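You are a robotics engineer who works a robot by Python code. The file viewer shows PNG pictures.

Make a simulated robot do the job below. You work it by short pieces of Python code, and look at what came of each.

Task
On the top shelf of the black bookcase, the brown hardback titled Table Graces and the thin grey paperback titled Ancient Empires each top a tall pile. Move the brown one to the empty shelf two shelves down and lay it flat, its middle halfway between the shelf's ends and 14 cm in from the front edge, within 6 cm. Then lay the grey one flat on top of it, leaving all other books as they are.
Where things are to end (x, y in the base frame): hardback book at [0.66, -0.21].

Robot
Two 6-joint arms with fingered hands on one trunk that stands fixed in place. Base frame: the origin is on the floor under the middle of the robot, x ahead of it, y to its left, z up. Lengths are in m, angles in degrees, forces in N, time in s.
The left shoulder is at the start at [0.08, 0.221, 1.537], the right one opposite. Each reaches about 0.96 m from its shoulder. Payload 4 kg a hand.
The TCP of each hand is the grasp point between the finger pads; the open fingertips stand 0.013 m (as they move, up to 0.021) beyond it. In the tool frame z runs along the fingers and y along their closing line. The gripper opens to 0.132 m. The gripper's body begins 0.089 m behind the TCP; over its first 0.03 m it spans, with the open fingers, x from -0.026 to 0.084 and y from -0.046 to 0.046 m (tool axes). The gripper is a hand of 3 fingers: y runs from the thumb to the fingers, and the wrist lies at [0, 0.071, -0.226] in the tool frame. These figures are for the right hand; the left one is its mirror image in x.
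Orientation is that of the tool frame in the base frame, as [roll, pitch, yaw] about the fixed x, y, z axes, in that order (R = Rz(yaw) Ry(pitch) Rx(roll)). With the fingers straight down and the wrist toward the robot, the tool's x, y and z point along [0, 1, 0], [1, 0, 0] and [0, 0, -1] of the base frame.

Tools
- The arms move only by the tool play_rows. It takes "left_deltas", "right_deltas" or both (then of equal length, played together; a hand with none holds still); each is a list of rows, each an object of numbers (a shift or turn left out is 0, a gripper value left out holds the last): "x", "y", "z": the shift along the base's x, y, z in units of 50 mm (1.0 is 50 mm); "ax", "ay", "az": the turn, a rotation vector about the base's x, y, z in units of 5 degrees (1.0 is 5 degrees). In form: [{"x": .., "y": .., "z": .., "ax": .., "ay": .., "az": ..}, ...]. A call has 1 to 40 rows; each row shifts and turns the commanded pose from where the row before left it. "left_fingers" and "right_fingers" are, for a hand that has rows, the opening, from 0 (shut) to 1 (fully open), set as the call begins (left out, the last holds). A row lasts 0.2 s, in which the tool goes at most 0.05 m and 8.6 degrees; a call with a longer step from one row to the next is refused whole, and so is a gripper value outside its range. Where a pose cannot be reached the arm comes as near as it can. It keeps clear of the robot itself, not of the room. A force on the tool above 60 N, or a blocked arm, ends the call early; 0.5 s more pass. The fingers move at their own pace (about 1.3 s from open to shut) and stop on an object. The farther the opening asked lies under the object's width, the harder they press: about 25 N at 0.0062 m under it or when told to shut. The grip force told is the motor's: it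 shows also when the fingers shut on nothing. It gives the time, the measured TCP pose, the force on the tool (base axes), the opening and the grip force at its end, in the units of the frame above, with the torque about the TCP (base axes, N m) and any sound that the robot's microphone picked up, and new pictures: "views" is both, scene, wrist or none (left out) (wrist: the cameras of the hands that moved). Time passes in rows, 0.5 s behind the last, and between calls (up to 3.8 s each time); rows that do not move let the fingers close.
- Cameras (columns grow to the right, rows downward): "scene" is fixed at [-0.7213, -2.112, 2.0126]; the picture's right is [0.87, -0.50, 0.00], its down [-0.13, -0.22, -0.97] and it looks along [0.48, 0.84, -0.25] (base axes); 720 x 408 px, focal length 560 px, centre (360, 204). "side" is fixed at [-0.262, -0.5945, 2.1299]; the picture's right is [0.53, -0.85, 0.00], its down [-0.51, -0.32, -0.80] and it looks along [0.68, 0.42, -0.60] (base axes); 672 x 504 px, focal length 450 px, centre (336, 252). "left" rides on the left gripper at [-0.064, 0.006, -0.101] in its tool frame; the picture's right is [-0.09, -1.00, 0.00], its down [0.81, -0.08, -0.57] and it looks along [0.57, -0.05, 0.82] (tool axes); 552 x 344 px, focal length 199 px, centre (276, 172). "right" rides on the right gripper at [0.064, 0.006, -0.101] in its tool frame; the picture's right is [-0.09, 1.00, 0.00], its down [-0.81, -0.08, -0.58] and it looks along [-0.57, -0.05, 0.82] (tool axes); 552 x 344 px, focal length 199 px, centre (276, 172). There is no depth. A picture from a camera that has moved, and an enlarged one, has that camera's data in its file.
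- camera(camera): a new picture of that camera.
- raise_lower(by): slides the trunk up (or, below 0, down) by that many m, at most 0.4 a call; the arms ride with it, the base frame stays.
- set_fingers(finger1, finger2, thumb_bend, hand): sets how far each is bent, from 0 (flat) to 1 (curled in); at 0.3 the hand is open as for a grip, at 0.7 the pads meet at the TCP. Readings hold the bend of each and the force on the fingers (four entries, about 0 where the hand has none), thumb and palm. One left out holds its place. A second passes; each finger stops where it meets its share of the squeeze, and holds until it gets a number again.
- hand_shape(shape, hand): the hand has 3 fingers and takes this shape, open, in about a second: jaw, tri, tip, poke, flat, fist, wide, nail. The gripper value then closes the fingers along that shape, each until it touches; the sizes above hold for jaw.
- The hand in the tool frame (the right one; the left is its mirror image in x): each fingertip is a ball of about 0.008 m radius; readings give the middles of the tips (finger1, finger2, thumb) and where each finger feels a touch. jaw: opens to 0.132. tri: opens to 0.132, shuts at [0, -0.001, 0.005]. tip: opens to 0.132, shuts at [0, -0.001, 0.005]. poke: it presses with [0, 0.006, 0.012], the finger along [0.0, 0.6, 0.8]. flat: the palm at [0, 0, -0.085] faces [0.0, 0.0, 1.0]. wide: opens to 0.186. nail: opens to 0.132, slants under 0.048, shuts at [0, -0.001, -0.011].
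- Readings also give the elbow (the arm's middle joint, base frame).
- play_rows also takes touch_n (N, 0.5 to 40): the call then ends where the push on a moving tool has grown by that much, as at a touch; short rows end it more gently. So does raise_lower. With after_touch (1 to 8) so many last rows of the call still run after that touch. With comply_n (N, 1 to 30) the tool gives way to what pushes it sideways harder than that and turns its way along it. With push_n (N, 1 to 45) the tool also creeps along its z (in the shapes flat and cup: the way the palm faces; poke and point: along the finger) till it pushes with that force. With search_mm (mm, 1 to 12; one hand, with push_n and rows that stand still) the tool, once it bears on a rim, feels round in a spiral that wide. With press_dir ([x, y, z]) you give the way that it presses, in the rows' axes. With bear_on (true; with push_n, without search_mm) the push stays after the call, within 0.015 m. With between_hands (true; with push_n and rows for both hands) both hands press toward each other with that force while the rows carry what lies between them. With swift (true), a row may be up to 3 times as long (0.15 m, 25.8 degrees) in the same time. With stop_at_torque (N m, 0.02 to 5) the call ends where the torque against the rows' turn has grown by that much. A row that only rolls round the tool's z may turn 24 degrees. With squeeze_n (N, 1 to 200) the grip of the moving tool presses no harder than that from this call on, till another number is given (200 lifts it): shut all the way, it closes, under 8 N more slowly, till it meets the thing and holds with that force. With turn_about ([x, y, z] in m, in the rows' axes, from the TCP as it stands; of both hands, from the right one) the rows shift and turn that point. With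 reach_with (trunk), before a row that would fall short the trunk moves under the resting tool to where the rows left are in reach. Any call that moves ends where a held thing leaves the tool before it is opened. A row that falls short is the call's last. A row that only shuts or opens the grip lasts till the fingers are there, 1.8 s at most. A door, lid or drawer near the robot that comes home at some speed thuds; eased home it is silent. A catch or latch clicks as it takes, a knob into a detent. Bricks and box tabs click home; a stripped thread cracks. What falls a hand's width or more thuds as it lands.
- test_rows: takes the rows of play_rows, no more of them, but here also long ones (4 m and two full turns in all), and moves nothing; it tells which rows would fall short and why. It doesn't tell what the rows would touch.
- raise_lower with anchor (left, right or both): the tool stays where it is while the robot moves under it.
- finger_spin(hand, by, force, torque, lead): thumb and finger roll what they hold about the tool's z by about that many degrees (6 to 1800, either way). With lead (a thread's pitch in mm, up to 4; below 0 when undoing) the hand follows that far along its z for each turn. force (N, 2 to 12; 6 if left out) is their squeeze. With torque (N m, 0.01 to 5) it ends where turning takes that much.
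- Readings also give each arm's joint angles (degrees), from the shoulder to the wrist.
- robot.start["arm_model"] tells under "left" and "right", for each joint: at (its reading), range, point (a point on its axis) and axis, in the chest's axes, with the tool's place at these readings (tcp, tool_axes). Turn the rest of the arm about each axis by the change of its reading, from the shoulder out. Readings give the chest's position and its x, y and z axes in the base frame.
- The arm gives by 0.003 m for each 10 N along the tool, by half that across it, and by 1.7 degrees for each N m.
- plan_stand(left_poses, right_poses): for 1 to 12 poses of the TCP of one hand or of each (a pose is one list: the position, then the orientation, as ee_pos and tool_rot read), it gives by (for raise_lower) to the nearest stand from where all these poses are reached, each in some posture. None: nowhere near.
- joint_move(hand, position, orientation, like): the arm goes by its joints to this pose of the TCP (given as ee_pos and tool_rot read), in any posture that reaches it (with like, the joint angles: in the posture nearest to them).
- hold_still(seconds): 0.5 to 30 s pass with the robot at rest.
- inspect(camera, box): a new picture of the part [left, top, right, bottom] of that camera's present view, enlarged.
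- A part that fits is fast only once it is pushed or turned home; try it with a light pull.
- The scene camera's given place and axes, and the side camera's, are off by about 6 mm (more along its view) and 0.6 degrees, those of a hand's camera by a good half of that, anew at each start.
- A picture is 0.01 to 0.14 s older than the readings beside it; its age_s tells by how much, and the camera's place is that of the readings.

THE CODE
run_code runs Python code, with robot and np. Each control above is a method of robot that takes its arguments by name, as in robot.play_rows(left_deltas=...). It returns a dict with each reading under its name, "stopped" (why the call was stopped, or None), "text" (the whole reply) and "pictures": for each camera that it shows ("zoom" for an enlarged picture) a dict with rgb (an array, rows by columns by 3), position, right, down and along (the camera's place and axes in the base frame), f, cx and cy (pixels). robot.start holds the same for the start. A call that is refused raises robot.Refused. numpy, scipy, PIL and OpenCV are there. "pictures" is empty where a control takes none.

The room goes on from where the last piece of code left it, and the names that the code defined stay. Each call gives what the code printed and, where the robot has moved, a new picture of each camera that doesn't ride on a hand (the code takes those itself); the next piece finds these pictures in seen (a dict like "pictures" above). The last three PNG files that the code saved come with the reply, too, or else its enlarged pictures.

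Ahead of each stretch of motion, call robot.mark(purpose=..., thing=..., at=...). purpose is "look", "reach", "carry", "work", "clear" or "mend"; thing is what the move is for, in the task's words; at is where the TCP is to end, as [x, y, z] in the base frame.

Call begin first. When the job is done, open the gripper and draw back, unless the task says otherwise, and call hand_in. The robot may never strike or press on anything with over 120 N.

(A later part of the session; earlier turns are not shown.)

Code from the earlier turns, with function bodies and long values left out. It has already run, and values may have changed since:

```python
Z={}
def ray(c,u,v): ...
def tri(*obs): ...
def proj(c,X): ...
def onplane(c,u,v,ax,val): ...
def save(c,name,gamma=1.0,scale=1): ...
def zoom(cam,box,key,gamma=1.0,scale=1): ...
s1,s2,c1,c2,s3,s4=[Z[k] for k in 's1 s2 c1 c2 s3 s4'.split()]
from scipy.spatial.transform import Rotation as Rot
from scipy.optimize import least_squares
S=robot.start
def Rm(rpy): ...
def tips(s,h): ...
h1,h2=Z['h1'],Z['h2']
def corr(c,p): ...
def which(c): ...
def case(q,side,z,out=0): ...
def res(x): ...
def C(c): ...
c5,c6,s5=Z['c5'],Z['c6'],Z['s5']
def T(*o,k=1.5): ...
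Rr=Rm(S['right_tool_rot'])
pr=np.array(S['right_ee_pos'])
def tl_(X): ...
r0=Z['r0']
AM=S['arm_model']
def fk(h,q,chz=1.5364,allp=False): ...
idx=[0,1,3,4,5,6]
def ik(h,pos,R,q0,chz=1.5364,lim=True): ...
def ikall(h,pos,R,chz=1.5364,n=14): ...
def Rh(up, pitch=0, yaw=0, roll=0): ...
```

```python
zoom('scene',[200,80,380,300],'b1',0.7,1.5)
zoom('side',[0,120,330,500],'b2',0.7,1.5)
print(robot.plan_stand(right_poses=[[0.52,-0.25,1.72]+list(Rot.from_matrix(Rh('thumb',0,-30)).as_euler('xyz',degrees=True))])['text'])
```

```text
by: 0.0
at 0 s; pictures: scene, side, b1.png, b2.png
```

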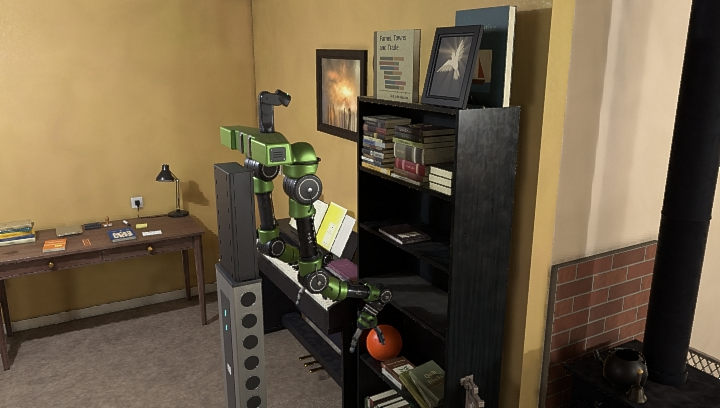

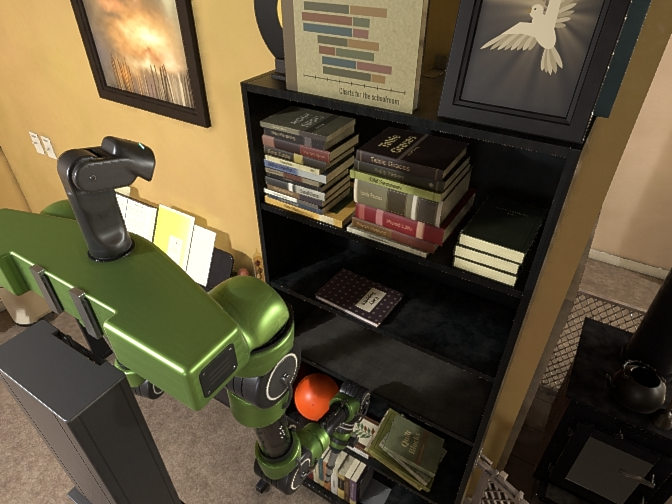

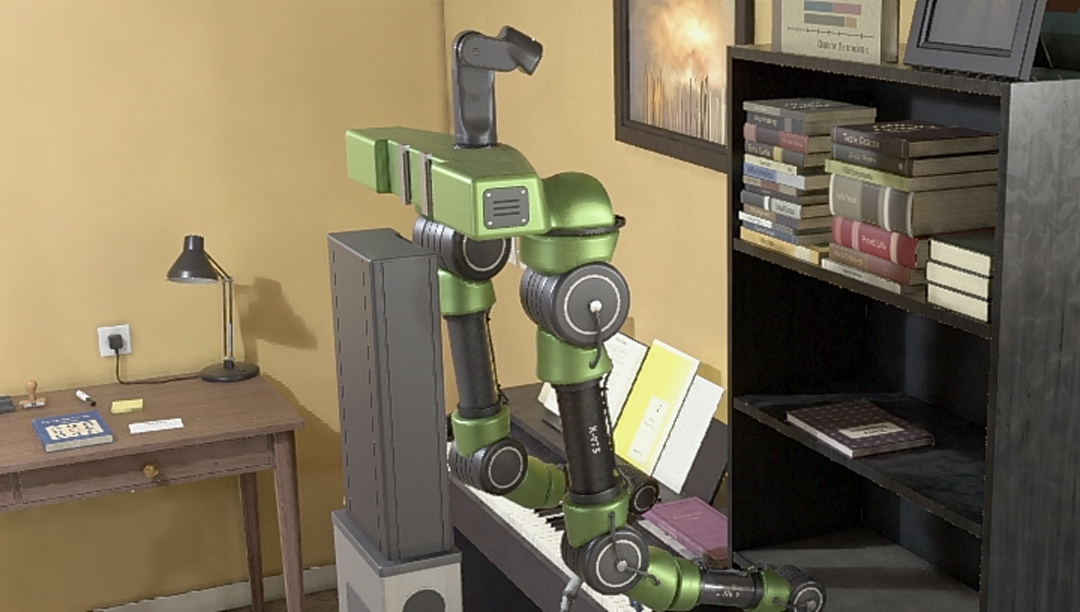

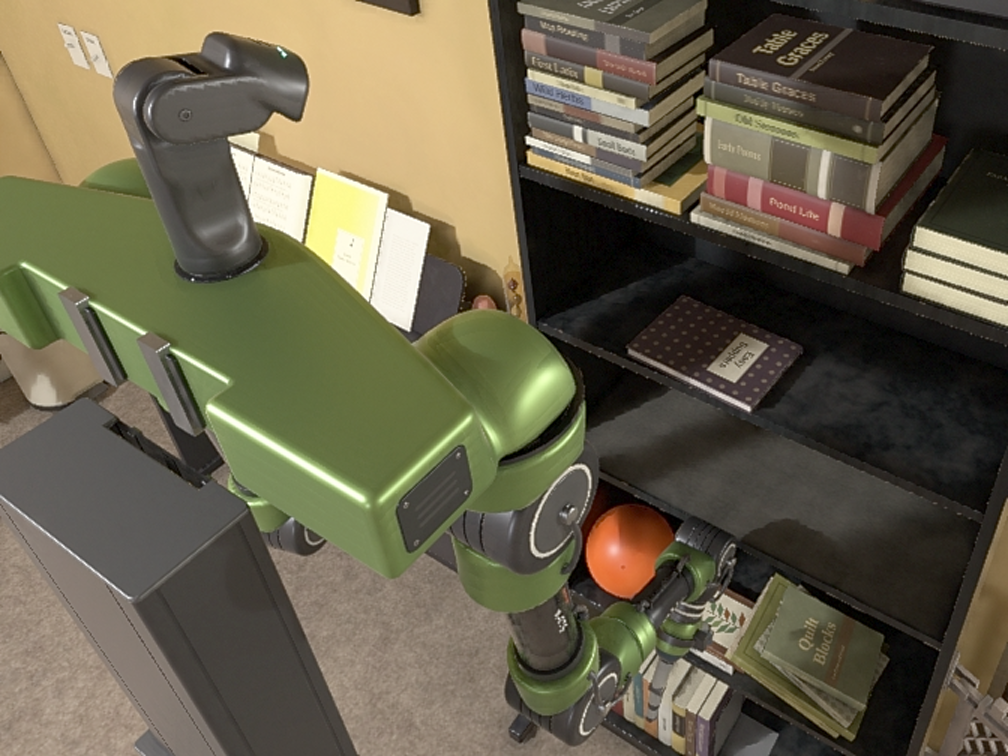

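```python
def two(h,pos,R,chz):
    sg=1 if h=='right' else 1
    out=[]
    for q0 in ([-30,40,0,120,110,50,20],[-30,40,0,120,-110,50,-20]):
        q,e=ik(h,np.array(pos),R,q0,chz,lim=False)
        if e<1e-4:
            q=(q+180)%360-180
            if q[5]<0:q[4]=(q[4]+360)%360-180;q[5]*=-1;q[6]=(q[6]+360)%360-180
            return q.round(0),fk(h,q,chz,True)[2][3].round(2)
    return None
for nm,pos,pt in [('TGdrag0',[0.59,-0.25,1.72],15),('TGdrag1',[0.535,-0.25,1.72],15),('TGpinch',[0.505,-0.25,1.72],0),('AEdrag0',[0.58,0.02,1.73],15),('AEpinch',[0.505,0.02,1.735],0),('low',[0.51,-0.21,0.965],0),('low20',[0.55,-0.21,0.985],20),('push',[0.58,-0.21,0.965],35)]:
    for yaw in [-45,-35,-25,-15,0,15,25,35]:
        print(nm,yaw,two('right',pos,Rh('thumb',pt,yaw),1.5364))
```

```text
TGdrag0 -45 (array([-22.,  57.,   0., 123., 113.,  65.,  -1.]), array([ 0.39, -0.1 ,  1.37]))
TGdrag0 -35 (array([-19.,  57.,   0., 129., 129.,  69.,  -6.]), array([ 0.4 , -0.11,  1.37]))
TGdrag0 -25 (array([-13.,  57.,   0., 134., 144.,  74.,  -8.]), array([ 0.41, -0.14,  1.37]))
TGdrag0 -15 (array([ -7.,  58.,   0., 137., 160.,  79.,  -6.]), array([ 0.42, -0.18,  1.37]))
TGdrag0 0 (array([   6.,   58.,    0.,  139., -174.,   82.,    2.]), array([ 0.42, -0.26,  1.37]))
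TGdrag0 15 (array([  18.,   58.,    0.,  136., -150.,   76.,    7.]), array([ 0.4 , -0.32,  1.37]))
TGdrag0 25 (array([  23.,   57.,    0.,  131., -134.,   71.,    7.]), array([ 0.39, -0.35,  1.37]))
TGdrag0 35 (array([  27.,   57.,    0.,  126., -119.,   66.,    3.]), array([ 0.38, -0.38,  1.37]))
TGdrag1 -45 (array([-26.,  57.,   0., 132., 113.,  68.,  -9.]), array([ 0.38, -0.08,  1.37]))
TGdrag1 -35 (array([-22.,  58.,   0., 138., 128.,  74., -14.]), array([ 0.39, -0.09,  1.37]))
TGdrag1 -25 (array([-16.,  59.,   0., 142., 143.,  82., -14.]), array([ 0.41, -0.12,  1.38]))
TGdrag1 -15 (array([ -8.,  61.,   0., 145., 159.,  89., -10.]), array([ 0.42, -0.17,  1.39]))
TGdrag1 0 (array([   8.,   61.,    0.,  147., -173.,   93.,    3.]), array([ 0.42, -0.27,  1.39]))
TGdrag1 15 (array([  22.,   60.,    0.,  143., -147.,   84.,   14.]), array([ 0.4 , -0.35,  1.38]))
TGdrag1 25 (array([  28.,   58.,    0.,  139., -132.,   76.,   14.]), array([ 0.38, -0.38,  1.37]))
TGdrag1 35 (array([  32.,   57.,    0.,  133., -117.,   70.,   11.]), array([ 0.36, -0.4 ,  1.37]))
TGpinch -45 (array([-26.,  46.,   0., 140., 114.,  52.,  -8.]), array([ 0.35, -0.09,  1.31]))
TGpinch -35 (array([-23.,  47.,   0., 146., 130.,  58., -13.]), array([ 0.36, -0.11,  1.31]))
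TGpinch -25 (array([-17.,  48.,   0., 151., 146.,  65., -14.]), array([ 0.37, -0.13,  1.31]))
TGpinch -15 (array([ -8.,  49.,   0., 154., 162.,  72.,  -9.]), array([ 0.38, -0.18,  1.32]))
TGpinch 0 (array([   8.,   50.,    0.,  155., -173.,   75.,    4.]), array([ 0.39, -0.27,  1.32]))
TGpinch 15 (array([  23.,   48.,    0.,  152., -149.,   66.,   13.]), array([ 0.36, -0.34,  1.31]))
TGpinch 25 (array([  29.,   47.,    0.,  147., -133.,   59.,   13.]), array([ 0.34, -0.37,  1.31]))
TGpinch 35 (array([  33.,   46.,    0.,  142., -117.,   53.,    9.]), array([ 0.33, -0.38,  1.31]))
AEdrag0 -45 (array([-51.,  66.,   0.,  91.,  75.,  69.,  25.]), array([0.31, 0.06, 1.42]))
AEdrag0 -35 (array([-51.,  63.,   0., 100.,  86.,  65.,  18.]), array([0.3 , 0.05, 1.4 ]))
AEdrag0 -25 (array([-50.,  61.,   0., 108., 100.,  63.,  11.]), array([0.3 , 0.04, 1.39]))
AEdrag0 -15 (array([-48.,  60.,   0., 116., 115.,  63.,   4.]), array([0.31, 0.03, 1.38]))
AEdrag0 0 (array([-42.,  59.,   0., 125., 139.,  68.,  -3.]), array([0.33, 0.01, 1.38]))
AEdrag0 15 (array([-33.,  59.,   0., 130., 163.,  73.,  -3.]), array([ 0.36, -0.03,  1.38]))
AEdrag0 25 (array([-26.,  59.,   0., 131., 179.,  75.,  -0.]), array([ 0.39, -0.07,  1.38]))
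AEdrag0 35 (array([ -19.,   59.,    0.,  130., -165.,   74.,    3.]), array([ 0.4 , -0.11,  1.38]))
AEpinch -45 (array([-56.,  55.,   0., 105.,  64.,  56.,  23.]), array([0.26, 0.05, 1.35]))
AEpinch -35 (array([-57.,  53.,   0., 113.,  77.,  52.,  18.]), array([0.26, 0.05, 1.34]))
AEpinch -25 (array([-57.,  51.,   0., 121.,  91.,  49.,  11.]), array([0.25, 0.04, 1.33]))
AEpinch -15 (array([-55.,  50.,   0., 128., 108.,  49.,   3.]), array([0.26, 0.03, 1.32]))
AEpinch 0 (array([-50.,  49.,   0., 136., 133.,  54.,  -5.]), array([0.28, 0.02, 1.32]))
AEpinch 15 (array([-41.,  49.,   0., 142., 157.,  61.,  -6.]), array([ 0.31, -0.02,  1.32]))
AEpinch 25 (array([-33.,  50.,   0., 144., 173.,  64.,  -2.]), array([ 0.34, -0.05,  1.32]))
AEpinch 35 (array([ -25.,   50.,    0.,  144., -171.,   64.,    3.]), array([ 0.36, -0.09,  1.32]))
low -45 (array([-32.,  15.,   0.,  23.,  55., 113., 138.]), array([ 0.2 , -0.15,  1.19]))
low -35 (array([-30.,   5.,   0.,  39.,  46., 104., 140.]), array([ 0.14, -0.19,  1.17]))
low -25 (array([-25.,  -1.,   0.,  46.,  36.,  96., 147.]), array([ 0.11, -0.21,  1.16]))
low -15 (array([-18.,  -5.,   0.,  51.,  25.,  89., 157.]), array([ 0.08, -0.22,  1.16]))
low 0 (array([ -3.,  -8.,   0.,  54.,   2.,  84., 178.]), array([ 0.07, -0.22,  1.16]))
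low 15 (array([  13.,   -6.,    0.,   52.,  -21.,   88., -161.]), array([ 0.08, -0.22,  1.16]))
low 25 (array([  21.,   -2.,    0.,   48.,  -33.,   94., -149.]), array([ 0.1 , -0.23,  1.16]))
low 35 (array([  26.,    3.,    0.,   41.,  -43.,  101., -141.]), array([ 0.13, -0.25,  1.16]))
low20 -45 (array([-30.,   2.,   0.,  65.,  66.,  85., 116.]), array([ 0.12, -0.2 ,  1.16]))
low20 -35 (array([-28.,  -4.,   0.,  72.,  60.,  75., 121.]), array([ 0.09, -0.22,  1.16]))
low20 -25 (array([-23.,  -9.,   0.,  77.,  52.,  63., 129.]), array([ 0.06, -0.23,  1.16]))
low20 -15 (array([-17., -13.,   0.,  80.,  38.,  53., 143.]), array([ 0.03, -0.23,  1.16]))
low20 0 (array([ -3., -16.,   0.,  83.,   4.,  43., 176.]), array([ 0.01, -0.22,  1.17]))
low20 15 (array([  12.,  -14.,    0.,   81.,  -33.,   50., -147.]), array([ 0.03, -0.21,  1.16]))
low20 25 (array([  19.,  -11.,    0.,   78.,  -49.,   60., -132.]), array([ 0.05, -0.21,  1.16]))
low20 35 (array([  24.,   -6.,    0.,   74.,  -58.,   72., -123.]), array([ 0.08, -0.22,  1.16]))
push -45 (array([-27.,   4.,   0.,  71.,  80.,  74., 108.]), array([ 0.14, -0.19,  1.16]))
push -35 (array([-24.,  -2.,   0.,  77.,  76.,  62., 110.]), array([ 0.1 , -0.21,  1.16]))
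push -25 (array([-20.,  -7.,   0.,  82.,  69.,  49., 115.]), array([ 0.07, -0.22,  1.16]))
push -15 (array([-14., -10.,   0.,  85.,  57.,  35., 125.]), array([ 0.05, -0.23,  1.16]))
push 0 (array([ -2., -13.,   0.,  88.,   7.,  20., 174.]), array([ 0.03, -0.22,  1.16]))
push 15 (array([  10.,  -11.,    0.,   86.,  -53.,   31., -130.]), array([ 0.05, -0.22,  1.16]))
push 25 (array([  16.,   -8.,    0.,   83.,  -67.,   45., -117.]), array([ 0.07, -0.22,  1.16]))
push 35 (array([  21.,   -3.,    0.,   79.,  -75.,   59., -111.]), array([ 0.09, -0.23,  1.16]))
at 0 s; pictures: none, as the robot has not moved
```

```python
from scipy.interpolate import CubicSpline
from scipy.optimize import minimize
def rotm(a,t):
    K=np.array([[0,-a[2],a[1]],[a[2],0,-a[0]],[-a[1],a[0],0]]);return np.eye(3)+np.sin(t)*K+(1-np.cos(t))*K@K
_M={h:dict(p=np.array(AM[h]['point']),a=[np.array(a)/max(np.linalg.norm(a),1e-9) for a in AM[h]['axis']],at=np.array(AM[h]['at']),tcp=np.array(AM[h]['tcp']),ta=np.array(AM[h]['tool_axes']).T) for h in AM}
def fk(h,q,chz=1.5364,allp=False):
    m=_M[h];R=np.eye(3);t=np.zeros(3);pts=[]
    for i in range(7):
        p=m['p'][i];pts.append(R@p+t)
        if i==2:continue
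        Ri=rotm(m['a'][i],np.radians(q[i]-m['at'][i]));t=t+R@(p-Ri@p);R=R@Ri
    o=np.array([0.0023,0,chz]);Rt=R@m['ta']
    if h=='right': off=Rt@np.array([0.0012,0.0008,-0.0002])
    else: off=0
    pos=R@m['tcp']+t+o+off
    return (pos,Rt,np.array(pts)+o) if allp else (pos,Rt)
HAND=np.array([[0,0,-0.112,0.046],[0,0.025,-0.172,0.04],[0.064,0.006,-0.104,0.025],[0,-0.074,0.005,0.01],[0,-0.055,-0.045,0.013],[0.012,0.074,0.005,0.01],[-0.012,0.074,0.005,0.01],[0,0.055,-0.045,0.025]])
def armsph(h,q,chz=1.5364,hand=HAND):
    pos,R,p=fk(h,q,chz,True);s=[]
    for t in [0.5,0.8]: s.append(np.r_[p[1]+(p[3]-p[1])*t,0.055])
    s.append(np.r_[p[3],0.068]);d=p[5]-p[4]
    s.append(np.r_[p[4]-0.25*d,0.05]);s.append(np.r_[p[4],0.047]);s.append(np.r_[p[4]+0.35*d,0.04]);s.append(np.r_[p[4]+0.7*d,0.042]);s.append(np.r_[p[5],0.055])
    return np.vstack([np.array(s),np.c_[pos+hand[:,:3]@R.T,hand[:,3]]])
def dbox(P,lo,hi):
    d=np.maximum(np.array(lo)-P[:,:3],P[:,:3]-np.array(hi));return np.linalg.norm(np.maximum(d,0),axis=1)+np.minimum(d.max(1),0)-P[:,3]
LEFT=np.vstack([armsph('left',S['left_joint angles']),[[0.08,0.221,1.537,0.075],[0.08,0.221,1.66,0.07],[0.08,0.221,1.43,0.055]]])
def clear(P):
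    o={}
    o['case']=dbox(P,[0.518,-0.575,0],[0.82,0.152,2.3])
    o['piano']=np.minimum(dbox(P,[0.35,0.17,0],[0.9,1.6,0.85]),dbox(P,[0.55,0.17,0],[0.9,1.6,1.2]))
    o['body']=np.minimum.reduce([dbox(P,[-0.12,-0.29,1.62],[0.06,0.29,1.74]),dbox(P,[-0.25,-0.1,0],[-0.04,0.1,1.6]),dbox(P,[-0.05,-0.05,1.7],[0.14,0.05,1.93])])
    o['left']=(np.linalg.norm(P[:,None,:3]-LEFT[None,:,:3],axis=2)-P[:,None,3]-LEFT[None,:,3]).min(1)
    return o
def rows_from(poses,p0,R0):
    rows=[]
    for p,R in poses:
        d=(p-p0)/0.05;w=np.degrees(Rot.from_matrix(R@R0.T).as_rotvec())/5
        rows.append(dict(x=float(d[0]),y=float(d[1]),z=float(d[2]),ax=float(w[0]),ay=float(w[1]),az=float(w[2])));p0,R0=p,R
    return rows
def resample(poses,dp=0.045,da=8.0,ease=True):
    # poses: dense list; returns equal-effort samples
    s=[0]
    for (a,A),(b,B) in zip(poses[:-1],poses[1:]):
        s.append(s[-1]+max(np.linalg.norm(b-a)/dp,np.degrees(Rot.from_matrix(B@A.T).magnitude())/da,1e-9))
    s=np.array(s);L=s[-1]
    if ease and L>3:
        n=int(np.ceil(L-2*(0.35+0.7)));w=np.r_[0.35,0.7,np.ones(n),0.7,0.35]
    else: w=np.ones(int(np.ceil(L)))
    u=np.cumsum(w)/w.sum()*L
    from scipy.spatial.transform import Slerp
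    sl=Slerp(s,Rot.from_matrix([R for _,R in poses]));PP=np.array([p for p,_ in poses])
    u=np.clip(u,0,L)
    return [(np.array([np.interp(t,s,PP[:,k]) for k in range(3)]),sl(t).as_matrix()) for t in u]
Rpre=Rh('thumb',20,-32);ppre=np.array([0.455,-0.205,1.735])
qpre,e=ik('right',ppre,Rpre,[-20,57,0,135,130,70,-10]);print(qpre,e)
q0=np.array(S['right_joint angles'])
print(fk('right',q0)[0],S['right_ee_pos'])
def path(x,n=30):
    W=np.vstack([q0[idx],x.reshape(-1,6),qpre[idx]]);cs=CubicSpline(np.linspace(0,1,len(W)),W,bc_type='natural')
    Q=np.zeros((n,7));Q[:,idx]=cs(np.linspace(0,1,n));return Q
rg=np.array(AM['right']['range'],float)
def cost(x):
    Q=path(x);r=[];ps=[]
    for i,q in enumerate(Q):
        P=armsph('right',q);c=clear(P);ps.append(P[8,:3]);
        m=0.06 if 2<i<26 else 0.025
        r.append(30*np.maximum(m-c['case'],0).max());r.extend([30*np.maximum(0.06-c[k],0).max() for k in ['piano','left']]);r.append(30*np.maximum(0.03-c['body'][2:],0).max())
    r.extend((np.diff(Q[:,idx],axis=0)/40*[1.5,1.5,1,0.6,0.6,0.6]).ravel());r.extend((np.diff(np.array(ps),axis=0)*4).ravel())
    r.extend(np.maximum(Q[:,3]-143,0)/2);r.extend(np.maximum(np.abs(Q[:,5])-113.6,0)/2)
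    return np.array(r)
x0=np.array([[-20,-5,115,50,-70,0],[-35,5,138,100,-10,0],[-35,35,140,125,50,-5]],float).ravel()
o=least_squares(cost,x0,diff_step=None,x_scale=10,max_nfev=40);Q=path(o.x,21)
for q in Q:
    c=clear(armsph('right',q));print(q.round(0),fk('right',q)[0].round(3),{k:round(v.min(),3) for k,v in c.items()})
Qup=path(o.x,200)
```

```text
[-38.8759  67.7112   0.     141.7201 116.1472  81.6435 -28.0506] 1.1871143287507785e-09
[ 0.3636 -0.2198  0.8029] [0.364, -0.2198, 0.8028]
[   0.   -0.    0.   74.    0. -114.    0.] [ 0.364 -0.22   0.803] {'case': np.float64(0.03), 'piano': np.float64(0.306), 'body': np.float64(0.128), 'left': np.float64(0.315)}
[  -5.   -3.    0.   81.    5. -111.  -11.] [ 0.374 -0.156  0.821] {'case': np.float64(0.043), 'piano': np.float64(0.274), 'body': np.float64(0.113), 'left': np.float64(0.314)}
[  -9.   -6.    0.   88.   11. -107.  -21.] [ 0.378 -0.094  0.851] {'case': np.float64(0.057), 'piano': np.float64(0.218), 'body': np.float64(0.101), 'left': np.float64(0.315)}
[ -14.   -9.    0.   95.   16. -103.  -30.] [ 0.381 -0.035  0.892] {'case': np.float64(0.064), 'piano': np.float64(0.171), 'body': np.float64(0.094), 'left': np.float64(0.26)}
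[-18. -10.   0. 102.  21. -97. -37.] [0.385 0.022 0.945] {'case': np.float64(0.071), 'piano': np.float64(0.154), 'body': np.float64(0.092), 'left': np.float64(0.191)}
[-23. -11.   0. 108.  27. -88. -43.] [0.397 0.076 1.014] {'case': np.float64(0.075), 'piano': np.float64(0.126), 'body': np.float64(0.093), 'left': np.float64(0.15)}
[-26. -10.   0. 114.  32. -77. -47.] [0.414 0.125 1.103] {'case': np.float64(0.075), 'piano': np.float64(0.112), 'body': np.float64(0.096), 'left': np.float64(0.133)}
[-30.  -8.   0. 119.  36. -64. -48.] [0.428 0.16  1.213] {'case': np.float64(0.069), 'piano': np.float64(0.098), 'body': np.float64(0.1), 'left': np.float64(0.12)}
[-33.  -5.   0. 124.  41. -50. -49.] [0.432 0.173 1.336] {'case': np.float64(0.064), 'piano': np.float64(0.107), 'body': np.float64(0.104), 'left': np.float64(0.193)}
[-36.  -1.   0. 128.  46. -36. -48.] [0.425 0.157 1.454] {'case': np.float64(0.062), 'piano': np.float64(0.196), 'body': np.float64(0.109), 'left': np.float64(0.193)}
[-38.   3.   0. 131.  51. -23. -46.] [0.41  0.117 1.554] {'case': np.float64(0.058), 'piano': np.float64(0.262), 'body': np.float64(0.118), 'left': np.float64(0.195)}
[-40.   8.   0. 133.  56. -11. -45.] [0.396 0.066 1.627] {'case': np.float64(0.068), 'piano': np.float64(0.293), 'body': np.float64(0.125), 'left': np.float64(0.184)}
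[-41.  13.   0. 134.  61.  -1. -43.] [0.387 0.01  1.677] {'case': np.float64(0.079), 'piano': np.float64(0.313), 'body': np.float64(0.13), 'left': np.float64(0.196)}
[-41.  19.   0. 135.  67.   9. -42.] [ 0.384 -0.045  1.71 ] {'case': np.float64(0.085), 'piano': np.float64(0.329), 'body': np.float64(0.137), 'left': np.float64(0.21)}
[-41.  25.   0. 136.  73.  18. -40.] [ 0.386 -0.097  1.729] {'case': np.float64(0.086), 'piano': np.float64(0.316), 'body': np.float64(0.145), 'left': np.float64(0.205)}
[-41.  31.   0. 137.  79.  27. -38.] [ 0.394 -0.144  1.737] {'case': np.float64(0.083), 'piano': np.float64(0.296), 'body': np.float64(0.153), 'left': np.float64(0.204)}
[-41.  38.   0. 137.  86.  37. -36.] [ 0.405 -0.183  1.736] {'case': np.float64(0.075), 'piano': np.float64(0.279), 'body': np.float64(0.155), 'left': np.float64(0.204)}
[-41.  45.   0. 138.  93.  48. -34.] [ 0.42  -0.211  1.731] {'case': np.float64(0.063), 'piano': np.float64(0.266), 'body': np.float64(0.129), 'left': np.float64(0.208)}
[-40.  53.   0. 139. 101.  59. -32.] [ 0.436 -0.223  1.726] {'case': np.float64(0.048), 'piano': np.float64(0.254), 'body': np.float64(0.105), 'left': np.float64(0.209)}
[-40.  60.   0. 141. 108.  70. -30.] [ 0.449 -0.22   1.727] {'case': np.float64(0.035), 'piano': np.float64(0.256), 'body': np.float64(0.085), 'left': np.float64(0.216)}
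[-39.  68.   0. 142. 116.  82. -28.] [ 0.455 -0.205  1.735] {'case': np.float64(0.028), 'piano': np.float64(0.272), 'body': np.float64(0.064), 'left': np.float64(0.225)}
at 0 s; pictures: none, as the robot has not moved
```

```python
Rpre=Rh('thumb',15,-32);ppre=np.array([0.465,-0.2,1.735])
qpre,e=ik('right',ppre,Rpre,[-20,57,0,135,130,70,-10]);print(qpre,e)
o=least_squares(cost,o.x,x_scale=10,max_nfev=30);Qup=path(o.x,200)
print({k:round(min(clear(armsph('right',q))[k].min() for q in Qup),3) for k in ['case','piano','body','left']})
poses=resample([fk('right',q) for q in Qup],0.048,8.3)
p0=np.array(S['right_ee_pos']);R0=Rm(S['right_tool_rot'])
rows_up=rows_from(poses,p0,R0);print(len(rows_up))
def track(poses,q,pr=False):
    out=[]
    for p,R in poses:
        q,e=ik('right',p,R,q,lim=False);out.append(q)
        if pr:print(p.round(3),q.round(0),round(e,4))
    return out
track(poses,q0,True)
```

```text
[-38.3264  63.1124   0.     142.6345 118.2333  75.7108 -25.0339] 3.720756057493994e-08
{'case': np.float64(0.023), 'piano': np.float64(0.108), 'body': np.float64(0.073), 'left': np.float64(0.133)}
43
[ 0.366 -0.209  0.806] [  -1.   -1.    0.   75.    1. -113.   -1.] 0.0
[ 0.369 -0.186  0.812] [  -2.   -2.    0.   78.    4. -113.   -4.] 0.0
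[ 0.372 -0.155  0.825] [  -4.   -4.    0.   82.    8. -112.   -9.] 0.0
[ 0.374 -0.124  0.84 ] [  -6.   -5.    0.   86.   11. -111.  -13.] 0.0
[ 0.376 -0.094  0.859] [  -8.   -7.    0.   89.   15. -109.  -16.] 0.0
[ 0.377 -0.065  0.88 ] [ -10.   -8.    0.   93.   18. -108.  -20.] 0.0
[ 0.379 -0.037  0.905] [ -11.   -9.    0.   96.   22. -106.  -24.] 0.0
[ 0.381 -0.01   0.932] [ -13.  -10.    0.  100.   25. -104.  -27.] 0.0
[0.384 0.015 0.963] [ -15.  -11.    0.  103.   29. -101.  -30.] 0.0
[0.389 0.039 0.997] [-17. -11.   0. 107.  32. -98. -33.] 0.0
[0.395 0.062 1.033] [-18. -11.   0. 110.  35. -95. -35.] 0.0
[0.403 0.082 1.073] [-20. -11.   0. 113.  38. -91. -37.] 0.0
[0.411 0.101 1.116] [-21. -10.   0. 115.  41. -87. -38.] 0.0
[0.418 0.116 1.16 ] [-22.  -9.   0. 118.  43. -82. -40.] 0.0
[0.424 0.128 1.205] [-23.  -9.   0. 120.  46. -78. -41.] 0.0
[0.429 0.136 1.251] [-24.  -7.   0. 122.  48. -73. -41.] 0.0
[0.432 0.142 1.298] [-26.  -6.   0. 124.  50. -68. -42.] 0.0
[0.434 0.143 1.345] [-27.  -5.   0. 126.  52. -63. -42.] 0.0
[0.434 0.141 1.392] [-27.  -3.   0. 128.  54. -58. -43.] 0.0
[0.432 0.135 1.438] [-28.  -2.   0. 130.  56. -53. -43.] 0.0
[0.428 0.124 1.484] [-29.   0.   0. 131.  59. -47. -43.] 0.0
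[0.424 0.11  1.529] [-30.   2.   0. 132.  61. -41. -43.] 0.0
[0.419 0.092 1.57 ] [-31.   4.   0. 134.  63. -35. -43.] 0.0
[0.413 0.07  1.607] [-32.   7.   0. 134.  64. -29. -42.] 0.0
[0.408 0.046 1.64 ] [-33.   9.   0. 135.  66. -23. -42.] 0.0
[0.404 0.02  1.668] [-34.  12.   0. 136.  68. -17. -41.] 0.0
[ 0.401 -0.007  1.691] [-35.  14.   0. 136.  70. -10. -41.] 0.0
[ 0.398 -0.036  1.71 ] [-35.  17.   0. 136.  72.  -4. -40.] 0.0
[ 0.397 -0.064  1.725] [-36.  20.   0. 137.  75.   2. -39.] 0.0
[ 0.398 -0.092  1.735] [-36.  23.   0. 137.  77.   8. -39.] 0.0
[ 0.399 -0.118  1.742] [-37.  26.   0. 137.  79.  14. -38.] 0.0
[ 0.402 -0.143  1.745] [-37.  29.   0. 137.  82.  19. -37.] 0.0
[ 0.406 -0.165  1.746] [-37.  32.   0. 137.  85.  25. -36.] 0.0
[ 0.411 -0.184  1.744] [-38.  35.   0. 138.  88.  31. -35.] 0.0
[ 0.417 -0.2    1.741] [-38.  39.   0. 138.  91.  36. -34.] 0.0
[ 0.425 -0.212  1.738] [-38.  42.   0. 139.  95.  41. -33.] 0.0
[ 0.433 -0.22   1.734] [-38.  45.   0. 139.  98.  47. -31.] 0.0
[ 0.441 -0.224  1.731] [-38.  49.   0. 140. 102.  52. -30.] 0.0
[ 0.449 -0.224  1.729] [-38.  52.   0. 141. 106.  58. -29.] 0.0
[ 0.456 -0.219  1.729] [-38.  56.   0. 141. 110.  64. -28.] 0.0
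[ 0.462 -0.212  1.731] [-38.  59.   0. 142. 114.  69. -26.] 0.0
[ 0.464 -0.204  1.733] [-38.  62.   0. 142. 117.  74. -26.] 0.0
[ 0.465 -0.2    1.735] [-38.  63.   0. 143. 118.  76. -25.] 0.0
at 0 s; pictures: none, as the robot has not moved
```

```python
from scipy.spatial.transform import Slerp
def resample(poses,dp=0.045,da=8.0,e0=(0.35,0.7),e1=(0.7,0.35)):
    s=[0]
    for (a,A),(b,B) in zip(poses[:-1],poses[1:]):
        s.append(s[-1]+max(np.linalg.norm(b-a)/dp,np.degrees(Rot.from_matrix(B@A.T).magnitude())/da,1e-9))
    s=np.array(s);L=s[-1]
    n=max(int(np.ceil(L-sum(e0)-sum(e1))),0);w=np.r_[e0,np.ones(n),e1]
    u=np.clip(np.cumsum(w)/w.sum()*L,0,L)
    sl=Slerp(s,Rot.from_matrix([R for _,R in poses]));PP=np.array([p for p,_ in poses])
    return [(np.array([np.interp(t,s,PP[:,k]) for k in range(3)]),sl(t).as_matrix()) for t in u]
dense=[fk('right',q) for q in Qup]
poses=resample(dense,0.0495,8.55,(0.6,),(0.6,));rows_up=rows_from(poses,p0,R0);print(len(rows_up))
print(robot.test_rows(right_deltas=rows_up[:40])['text'])
coarse=resample(dense,0.066,11.4,(),())
extra=[(np.array([0.38,-0.12,1.72]),Rh('thumb',0,-55)),(np.array([0.38,-0.12,1.4]),Rh('thumb',0,-55)),(np.array([0.37,-0.15,1.1]),Rh('thumb',0,-50)),(np.array([0.48,-0.2,1.0]),Rh('thumb',0,-30)),(np.array([0.55,-0.2,1.0]),Rh('thumb',20,-12))]
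rw=rows_from(coarse+extra,p0,R0);print(len(rw))
track(extra,qpre,True)
try: print(robot.test_rows(right_deltas=rw)['text'])
except Exception as ex: print(ex)
```

```text
40
every row is in reach
right fingertips at the last pose, as now bent (base frame): [[0.445, -0.204, 1.662], [0.458, -0.183, 1.662], [0.484, -0.213, 1.806]]
35
[ 0.38 -0.12  1.72] [-59.  47.   0. 134.  66.  50.  -1.] 0.0
[ 0.38 -0.12  1.4 ] [-59.  -1.   0. 126.  45.  83.  48.] 0.0
[ 0.37 -0.15  1.1 ] [-59. -11.   0.  85.  53. 115.  91.] 0.0
[ 0.48 -0.2   1.  ] [-33.  -7.   0.  62.  44.  95. 133.] 0.0
[ 0.55 -0.2   1.  ] [-17. -15.   0.  85.  37.  49. 143.] 0.0
every row is in reach
right fingertips at the last pose, as now bent (base frame): [[0.526, -0.209, 0.928], [0.531, -0.185, 0.928], [0.578, -0.207, 1.069]]
at 0 s; pictures: scene, side
```

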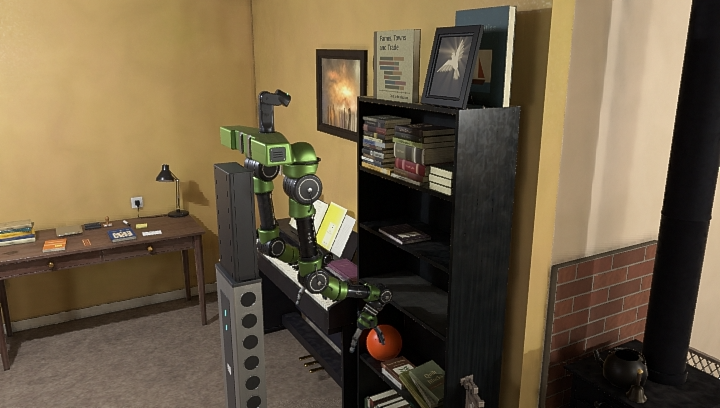

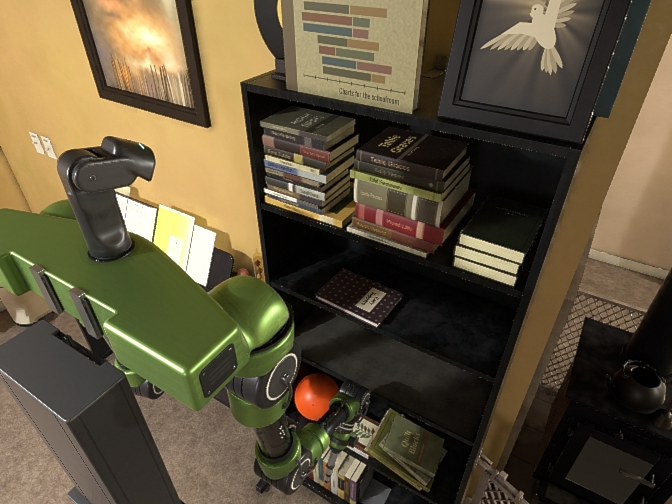

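```python
def show(r,keys=('ee_pos','tool_rot','contact_force','wrist_torque','finger_gap','gripper_force','bend','finger forces','fingertips','joint angles')):
    print('t',r['time_s'],'stopped',r['stopped'],'chest',r.get('chest position'))
    for k in keys:print(' ',k,r['right_'+k])
robot.mark(purpose='reach',thing='brown hardback Table Graces',at=ppre.tolist())
r=robot.play_rows(right_deltas=rows_up,views='wrist');show(r);print(r['text'][:300])
Z['r1']=r['pictures']['right'];save(Z['r1'],'r1.png',0.7,2)
```

```text
t 8.7 stopped None chest [0.0034, 0.0017, 1.537]
  ee_pos [0.4647, -0.1986, 1.7344]
  tool_rot [-105.0, -0.2, -121.9]
  contact_force [-0.1, -0.3, -0.1]
  wrist_torque [0.04, -0.03, -0.01]
  finger_gap 0.1319
  gripper_force 0.1
  bend [0.3, 0.3, 0.3]
  finger forces [0.0, 0.0, 0.0, 0.1, 0.1, 0.0]
  fingertips [[0.0114, 0.0738, 0.0049], [-0.0131, 0.0746, 0.0054], [-0.0004, -0.0742, 0.0047]]
  joint angles [-38.5, 63.5, 0.0, 143.1, 118.2, 76.0, -26.0]
time_s: 8.7
left_ee_pos: [0.3455, 0.319, 0.801]
left_tool_rot: [-179.9, 0.0, 90.1]
left_contact_force: [-0.6, 0.1, -0.3]
left_wrist_torque: [-0.01, 0.01, -0.01]
left_finger_gap: 0.1318
left_gripper_force: 0.0
left_shape: jaw
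left_bend: [0.3, 0.3, 0.3]
left_finger forces: [0.0, 0.0, 0.0, 0.0, 0.1, 0.
at 9 s; pictures: scene, side, r1.png
```

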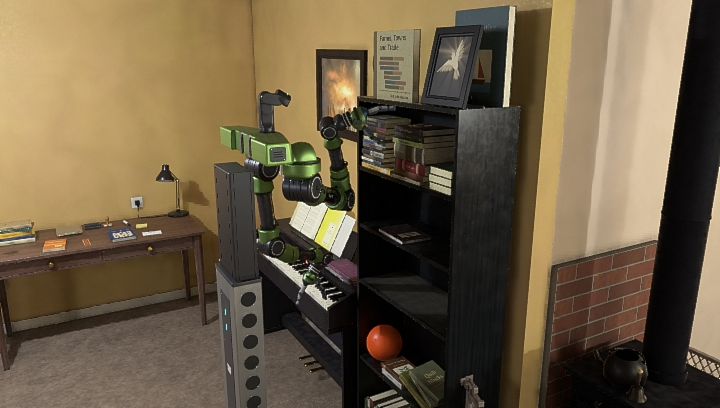

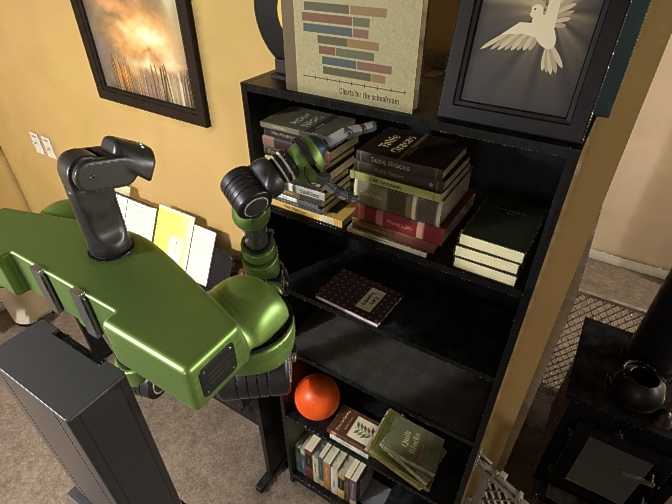

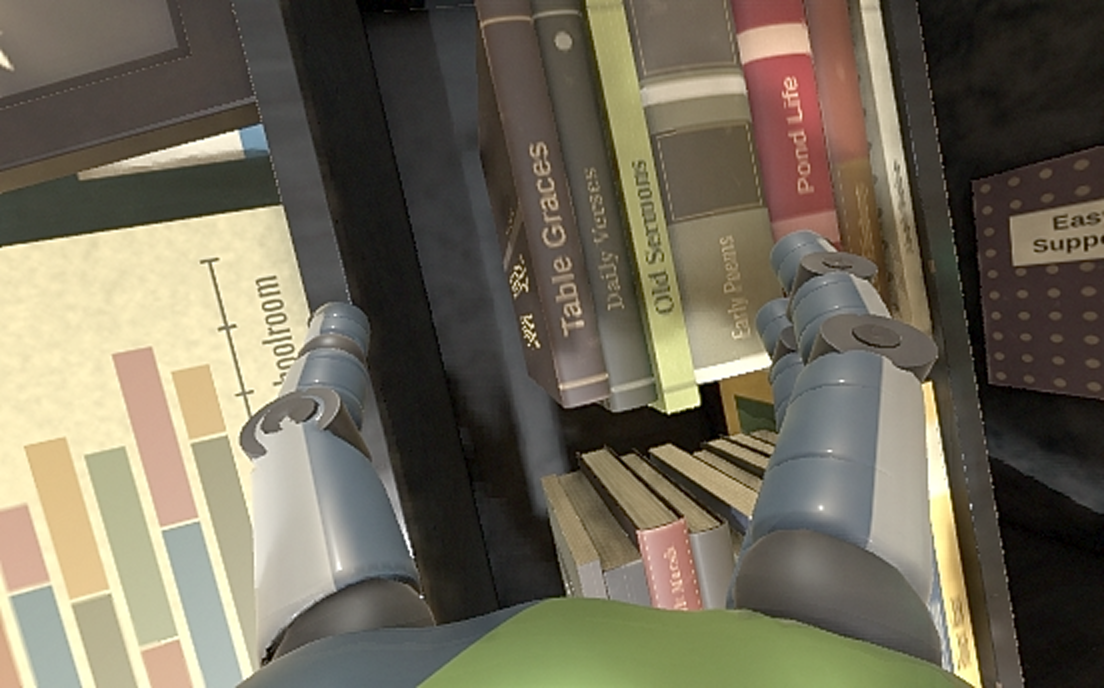

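```python
r1=Z['r1']
for n,X in dict(TGfl=[0.5345,-0.1528,1.7307],TGflb=[0.5345,-0.1528,1.707],AEfr=[0.5376,-0.0735,1.741],AEbr=[0.6667,-0.0727,1.7411],SMfr=[0.5372,-0.0822,1.7074],TGbl=[0.69,-0.1525,1.7304],TGbr=[0.691,-0.3475,1.7304]).items(): print(n,proj(r1,X)*2)
print(tri((r1,560/2,407/2),(C(c6),82/1.5,203/1.5),(C(s2),141,133)))
print(tri((r1,577/2,567/2),(C(c5),551/1.5,285/1.5),(C(s5),672/1.5,377/1.5)))
print(tri((r1,668/2,414/2),(C(c6),46/1.5,386/1.5),(C(s2),119,197)))
r=robot.set_fingers(finger1=0.05,finger2=0.05,thumb_bend=0.58,hand='right');show(r)
zoom('scene',[315,85,415,160],'h3',0.6,1.5)
zoom('side',[270,105,390,215],'h4',0.6,1.5)
Z['r2']=robot.camera(camera='right')['pictures']['right'];save(Z['r2'],'r2.png',0.7,2)
for t in tips(r,'right'):print(t,proj(C(Z['h3']),t)*1.5,proj(C(Z['h4']),t)*1.5)
```

```text
TGfl [557.5069 423.0629]
TGflb [603.7322 410.9344]
AEfr [570.2458 580.6144]
AEbr [536.0083 485.6069]
SMfr [629.8466 544.1066]
TGbl [524.6276 384.4018]
TGbr [474.326 159.666]
(array([ 0.5306, -0.1582,  1.731 ]), [0.0038, 0.0009, 0.0035])
(array([ 0.538 , -0.0754,  1.7394]), [0.0045, 0.0022, 0.0024])
(array([ 0.5304, -0.142 ,  1.6803]), [0.0044, 0.0004, 0.0043])
t 10.9 stopped None chest [0.0034, 0.0018, 1.537]
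  ee_pos [0.4654, -0.2006, 1.7349]
  tool_rot [-105.1, 0.0, -121.8]
  contact_force [-0.8, -0.3, -0.3]
  wrist_torque [0.0, -0.01, 0.02]
  finger_gap 0.116
  gripper_force 0.0
  bend [0.04, 0.04, 0.57]
  finger forces [0.0, 0.1, 0.0, 0.0, 0.0, 0.0]
  fingertips [[0.0128, 0.0995, -0.0084], [-0.0123, 0.0992, -0.0086], [0.0002, -0.0308, 0.0039]]
  joint angles [-38.5, 63.7, 0.0, 143.5, 118.5, 76.3, -26.2]
[ 0.4297 -0.1935  1.641 ] [647.1974 533.7504] [627.8065 737.0616]
[ 0.4429 -0.1722  1.6414] [647.7504 524.6989] [589.4756 697.7297]
[ 0.4753 -0.207   1.7636] [743.6599 280.8756] [755.5105 311.8277]
at 11 s; pictures: scene, side, h3.png, h4.png, r2.png
```

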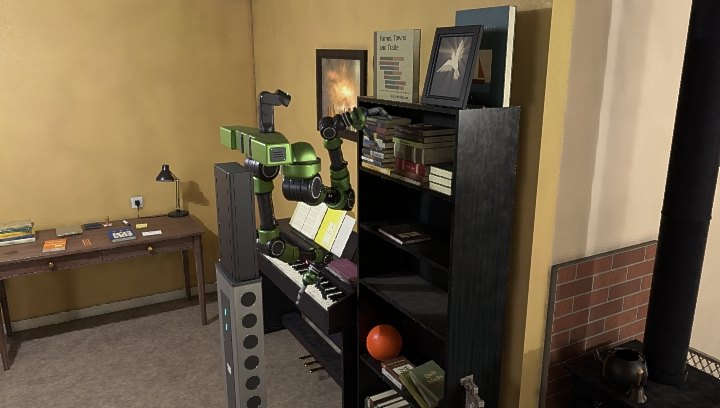

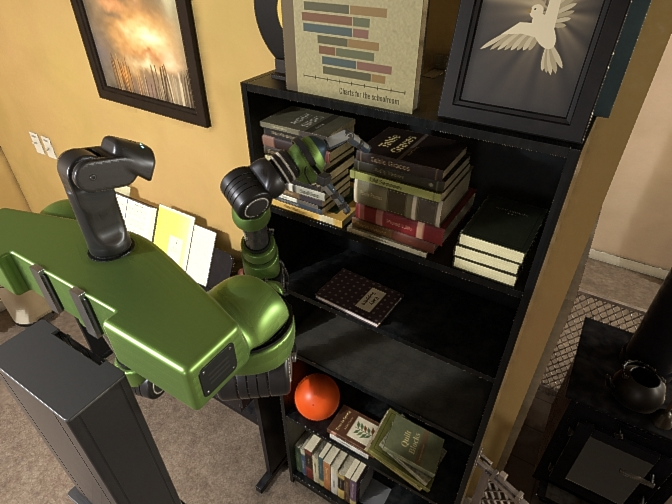

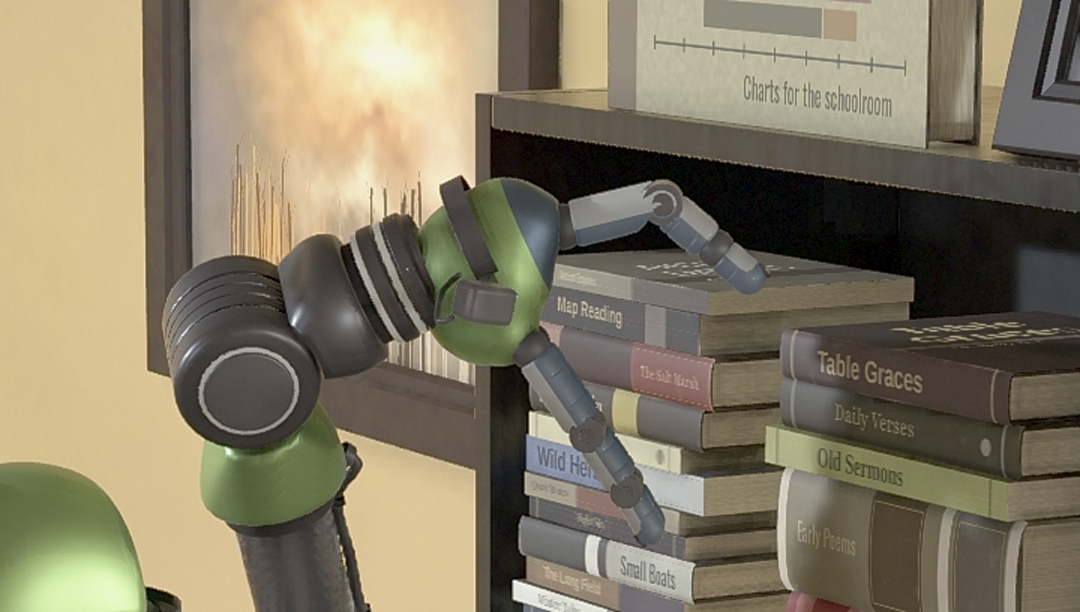

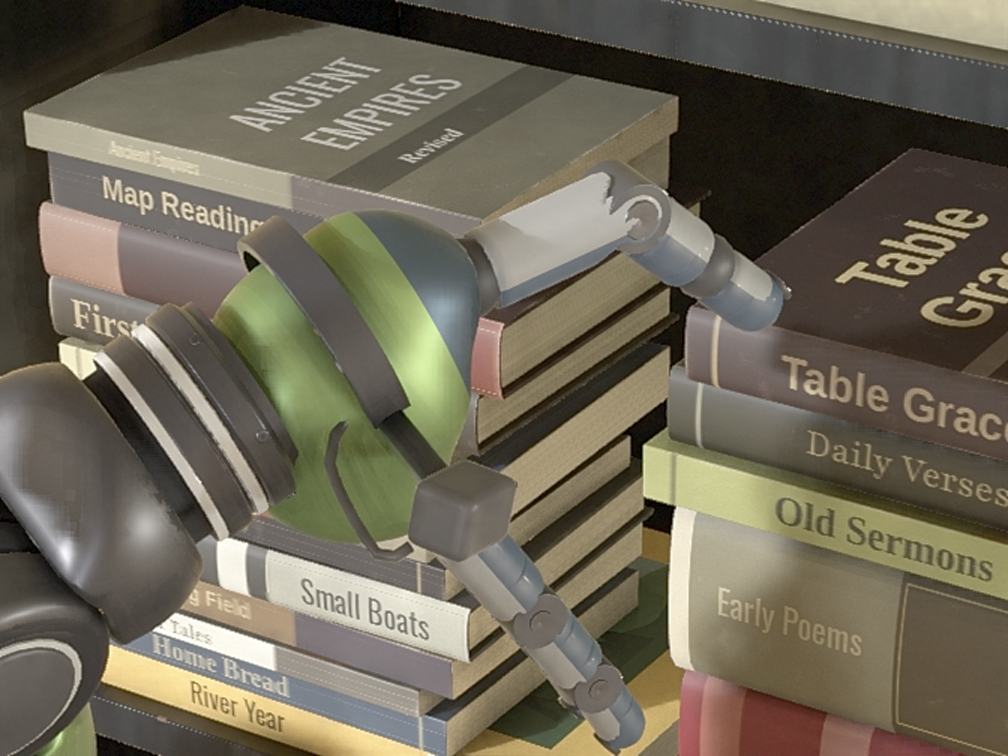

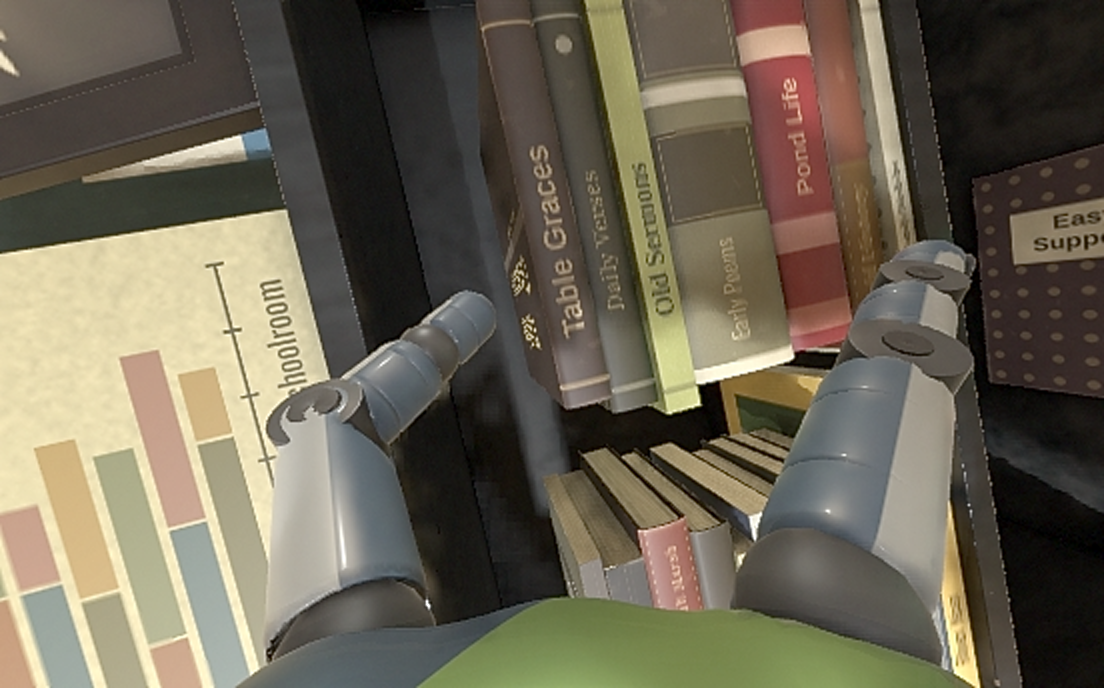

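```python
def toolpt(c,u,v,r,xo=0):
    R=Rm(r['right_tool_rot']);p=np.array(r['right_ee_pos']);o_,d=ray(c,u,v)
    o_=R.T@(o_-p);d=R.T@d;t=(xo-o_[0])/d[0];return (o_+t*d).round(4)
h3=C(Z['h3'])
for n,(u,v,xo) in dict(tb=(562,227,0),tpip=(665,206,0.009),tpiptop=(662,180,0),tdip=(714,247,0),ttip=(748,277,0),fb=(531,349,0.012),fpip=(588,436,0.022),fdip=(626,490,0.02),ftip=(649,529,0.012),top=(505,178,0),bot=(495,366,0),band=(452,177,0),palm=(553,280,0)).items():
    print(n,toolpt(h3,u/1.5,v/1.5,r,xo))
for n,(u,v,xo) in dict(tpip=(322,402,0.0107),ttip=(472,314,0),fdip=(922,272,0.02),fpip=(905,343,0.022)).items(): print(n,toolpt(Z['r2'],u/2,v/2,r,xo))
th=np.array([0,-0.057,0.008]);fg=np.array([[0.0125,0.102,-0.011],[-0.0125,0.102,-0.011]])
for pt in [18,22,26]:
  for yaw in [-20,-26,-32]:
    for tx in [0.598,0.548]:
        R=Rh('thumb',pt,yaw);tip=np.array([tx,-0.25,1.7385]);p=tip-R@th
        q,e=ik('right',p,R,qpre,lim=False);P=armsph('right',q);c=clear(P)
        print(pt,yaw,tx,p.round(3),q.round(0),'fing x',((p+fg@R.T)[:,0].max()+0.008).round(3),'arm',c['case'][:8].min().round(3))
```

```text
tb [ 0.     -0.0324 -0.0883]
tpip [ 0.009  -0.0562 -0.0428]
tpiptop [ 0.     -0.067  -0.0474]
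tdip [ 0.     -0.0426 -0.0144]
ttip [ 0.     -0.033   0.0055]
fb [ 0.012   0.0273 -0.0872]
fpip [ 0.022   0.0595 -0.0493]
fdip [ 0.02    0.0804 -0.0243]
ftip [ 0.012   0.0972 -0.0081]
top [ 0.     -0.0478 -0.1212]
bot [ 0.      0.0416 -0.1022]
band [ 0.     -0.0415 -0.1462]
palm [ 0.     -0.0064 -0.0858]
tpip [ 0.0107 -0.0494 -0.0383]
ttip [ 0.     -0.0273  0.0137]
fdip [ 0.02    0.0855 -0.019 ]
fpip [ 0.022   0.0617 -0.0467]
18 -20 0.598 [ 0.574 -0.241  1.687] [-13.  54.   0. 140. 149.  80.  -8.] fing x 0.547 arm 0.046
18 -20 0.548 [ 0.524 -0.241  1.687] [-15.  56.   0. 147. 147.  88. -13.] fing x 0.497 arm 0.049
18 -26 0.598 [ 0.575 -0.239  1.687] [-17.  54.   0. 137. 139.  76.  -8.] fing x 0.551 arm 0.051
18 -26 0.548 [ 0.525 -0.239  1.687] [-20.  55.   0. 144. 137.  82. -14.] fing x 0.501 arm 0.06
18 -32 0.598 [ 0.577 -0.237  1.687] [-20.  54.   0. 134. 130.  73.  -6.] fing x 0.556 arm 0.055
18 -32 0.548 [ 0.527 -0.237  1.687] [-24.  55.   0. 141. 128.  77. -13.] fing x 0.506 arm 0.068
22 -20 0.598 [ 0.571 -0.24   1.689] [-13.  58.   0. 139. 149.  86.  -9.] fing x 0.538 arm 0.038
22 -20 0.548 [ 0.521 -0.24   1.689] [-16.  60.   0. 146. 146.  93. -15.] fing x 0.488 arm 0.039
22 -26 0.598 [ 0.572 -0.237  1.689] [-17.  57.   0. 136. 139.  82.  -9.] fing x 0.542 arm 0.043
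22 -26 0.548 [ 0.522 -0.237  1.689] [-21.  59.   0. 143. 136.  88. -16.] fing x 0.492 arm 0.051
22 -32 0.598 [ 0.574 -0.235  1.689] [-21.  57.   0. 133. 129.  78.  -8.] fing x 0.547 arm 0.048
22 -32 0.548 [ 0.524 -0.235  1.689] [-25.  58.   0. 140. 127.  82. -15.] fing x 0.497 arm 0.062
26 -20 0.598 [ 0.568 -0.239  1.691] [-13.  61.   0. 137. 148.  91. -10.] fing x 0.529 arm 0.031
26 -20 0.548 [ 0.518 -0.239  1.691] [-16.  64.   0. 144. 145.  99. -16.] fing x 0.479 arm 0.03
26 -26 0.598 [ 0.569 -0.236  1.691] [-18.  61.   0. 134. 138.  87. -10.] fing x 0.533 arm 0.036
26 -26 0.548 [ 0.519 -0.236  1.691] [-21.  63.   0. 141. 135.  93. -17.] fing x 0.483 arm 0.043
26 -32 0.598 [ 0.571 -0.233  1.691] [-21.  60.   0. 131. 129.  83.  -9.] fing x 0.539 arm 0.041
26 -32 0.548 [ 0.521 -0.233  1.691] [-25.  62.   0. 138. 126.  87. -16.] fing x 0.489 arm 0.054
at 11 s; pictures: none, as the robot has not moved
```

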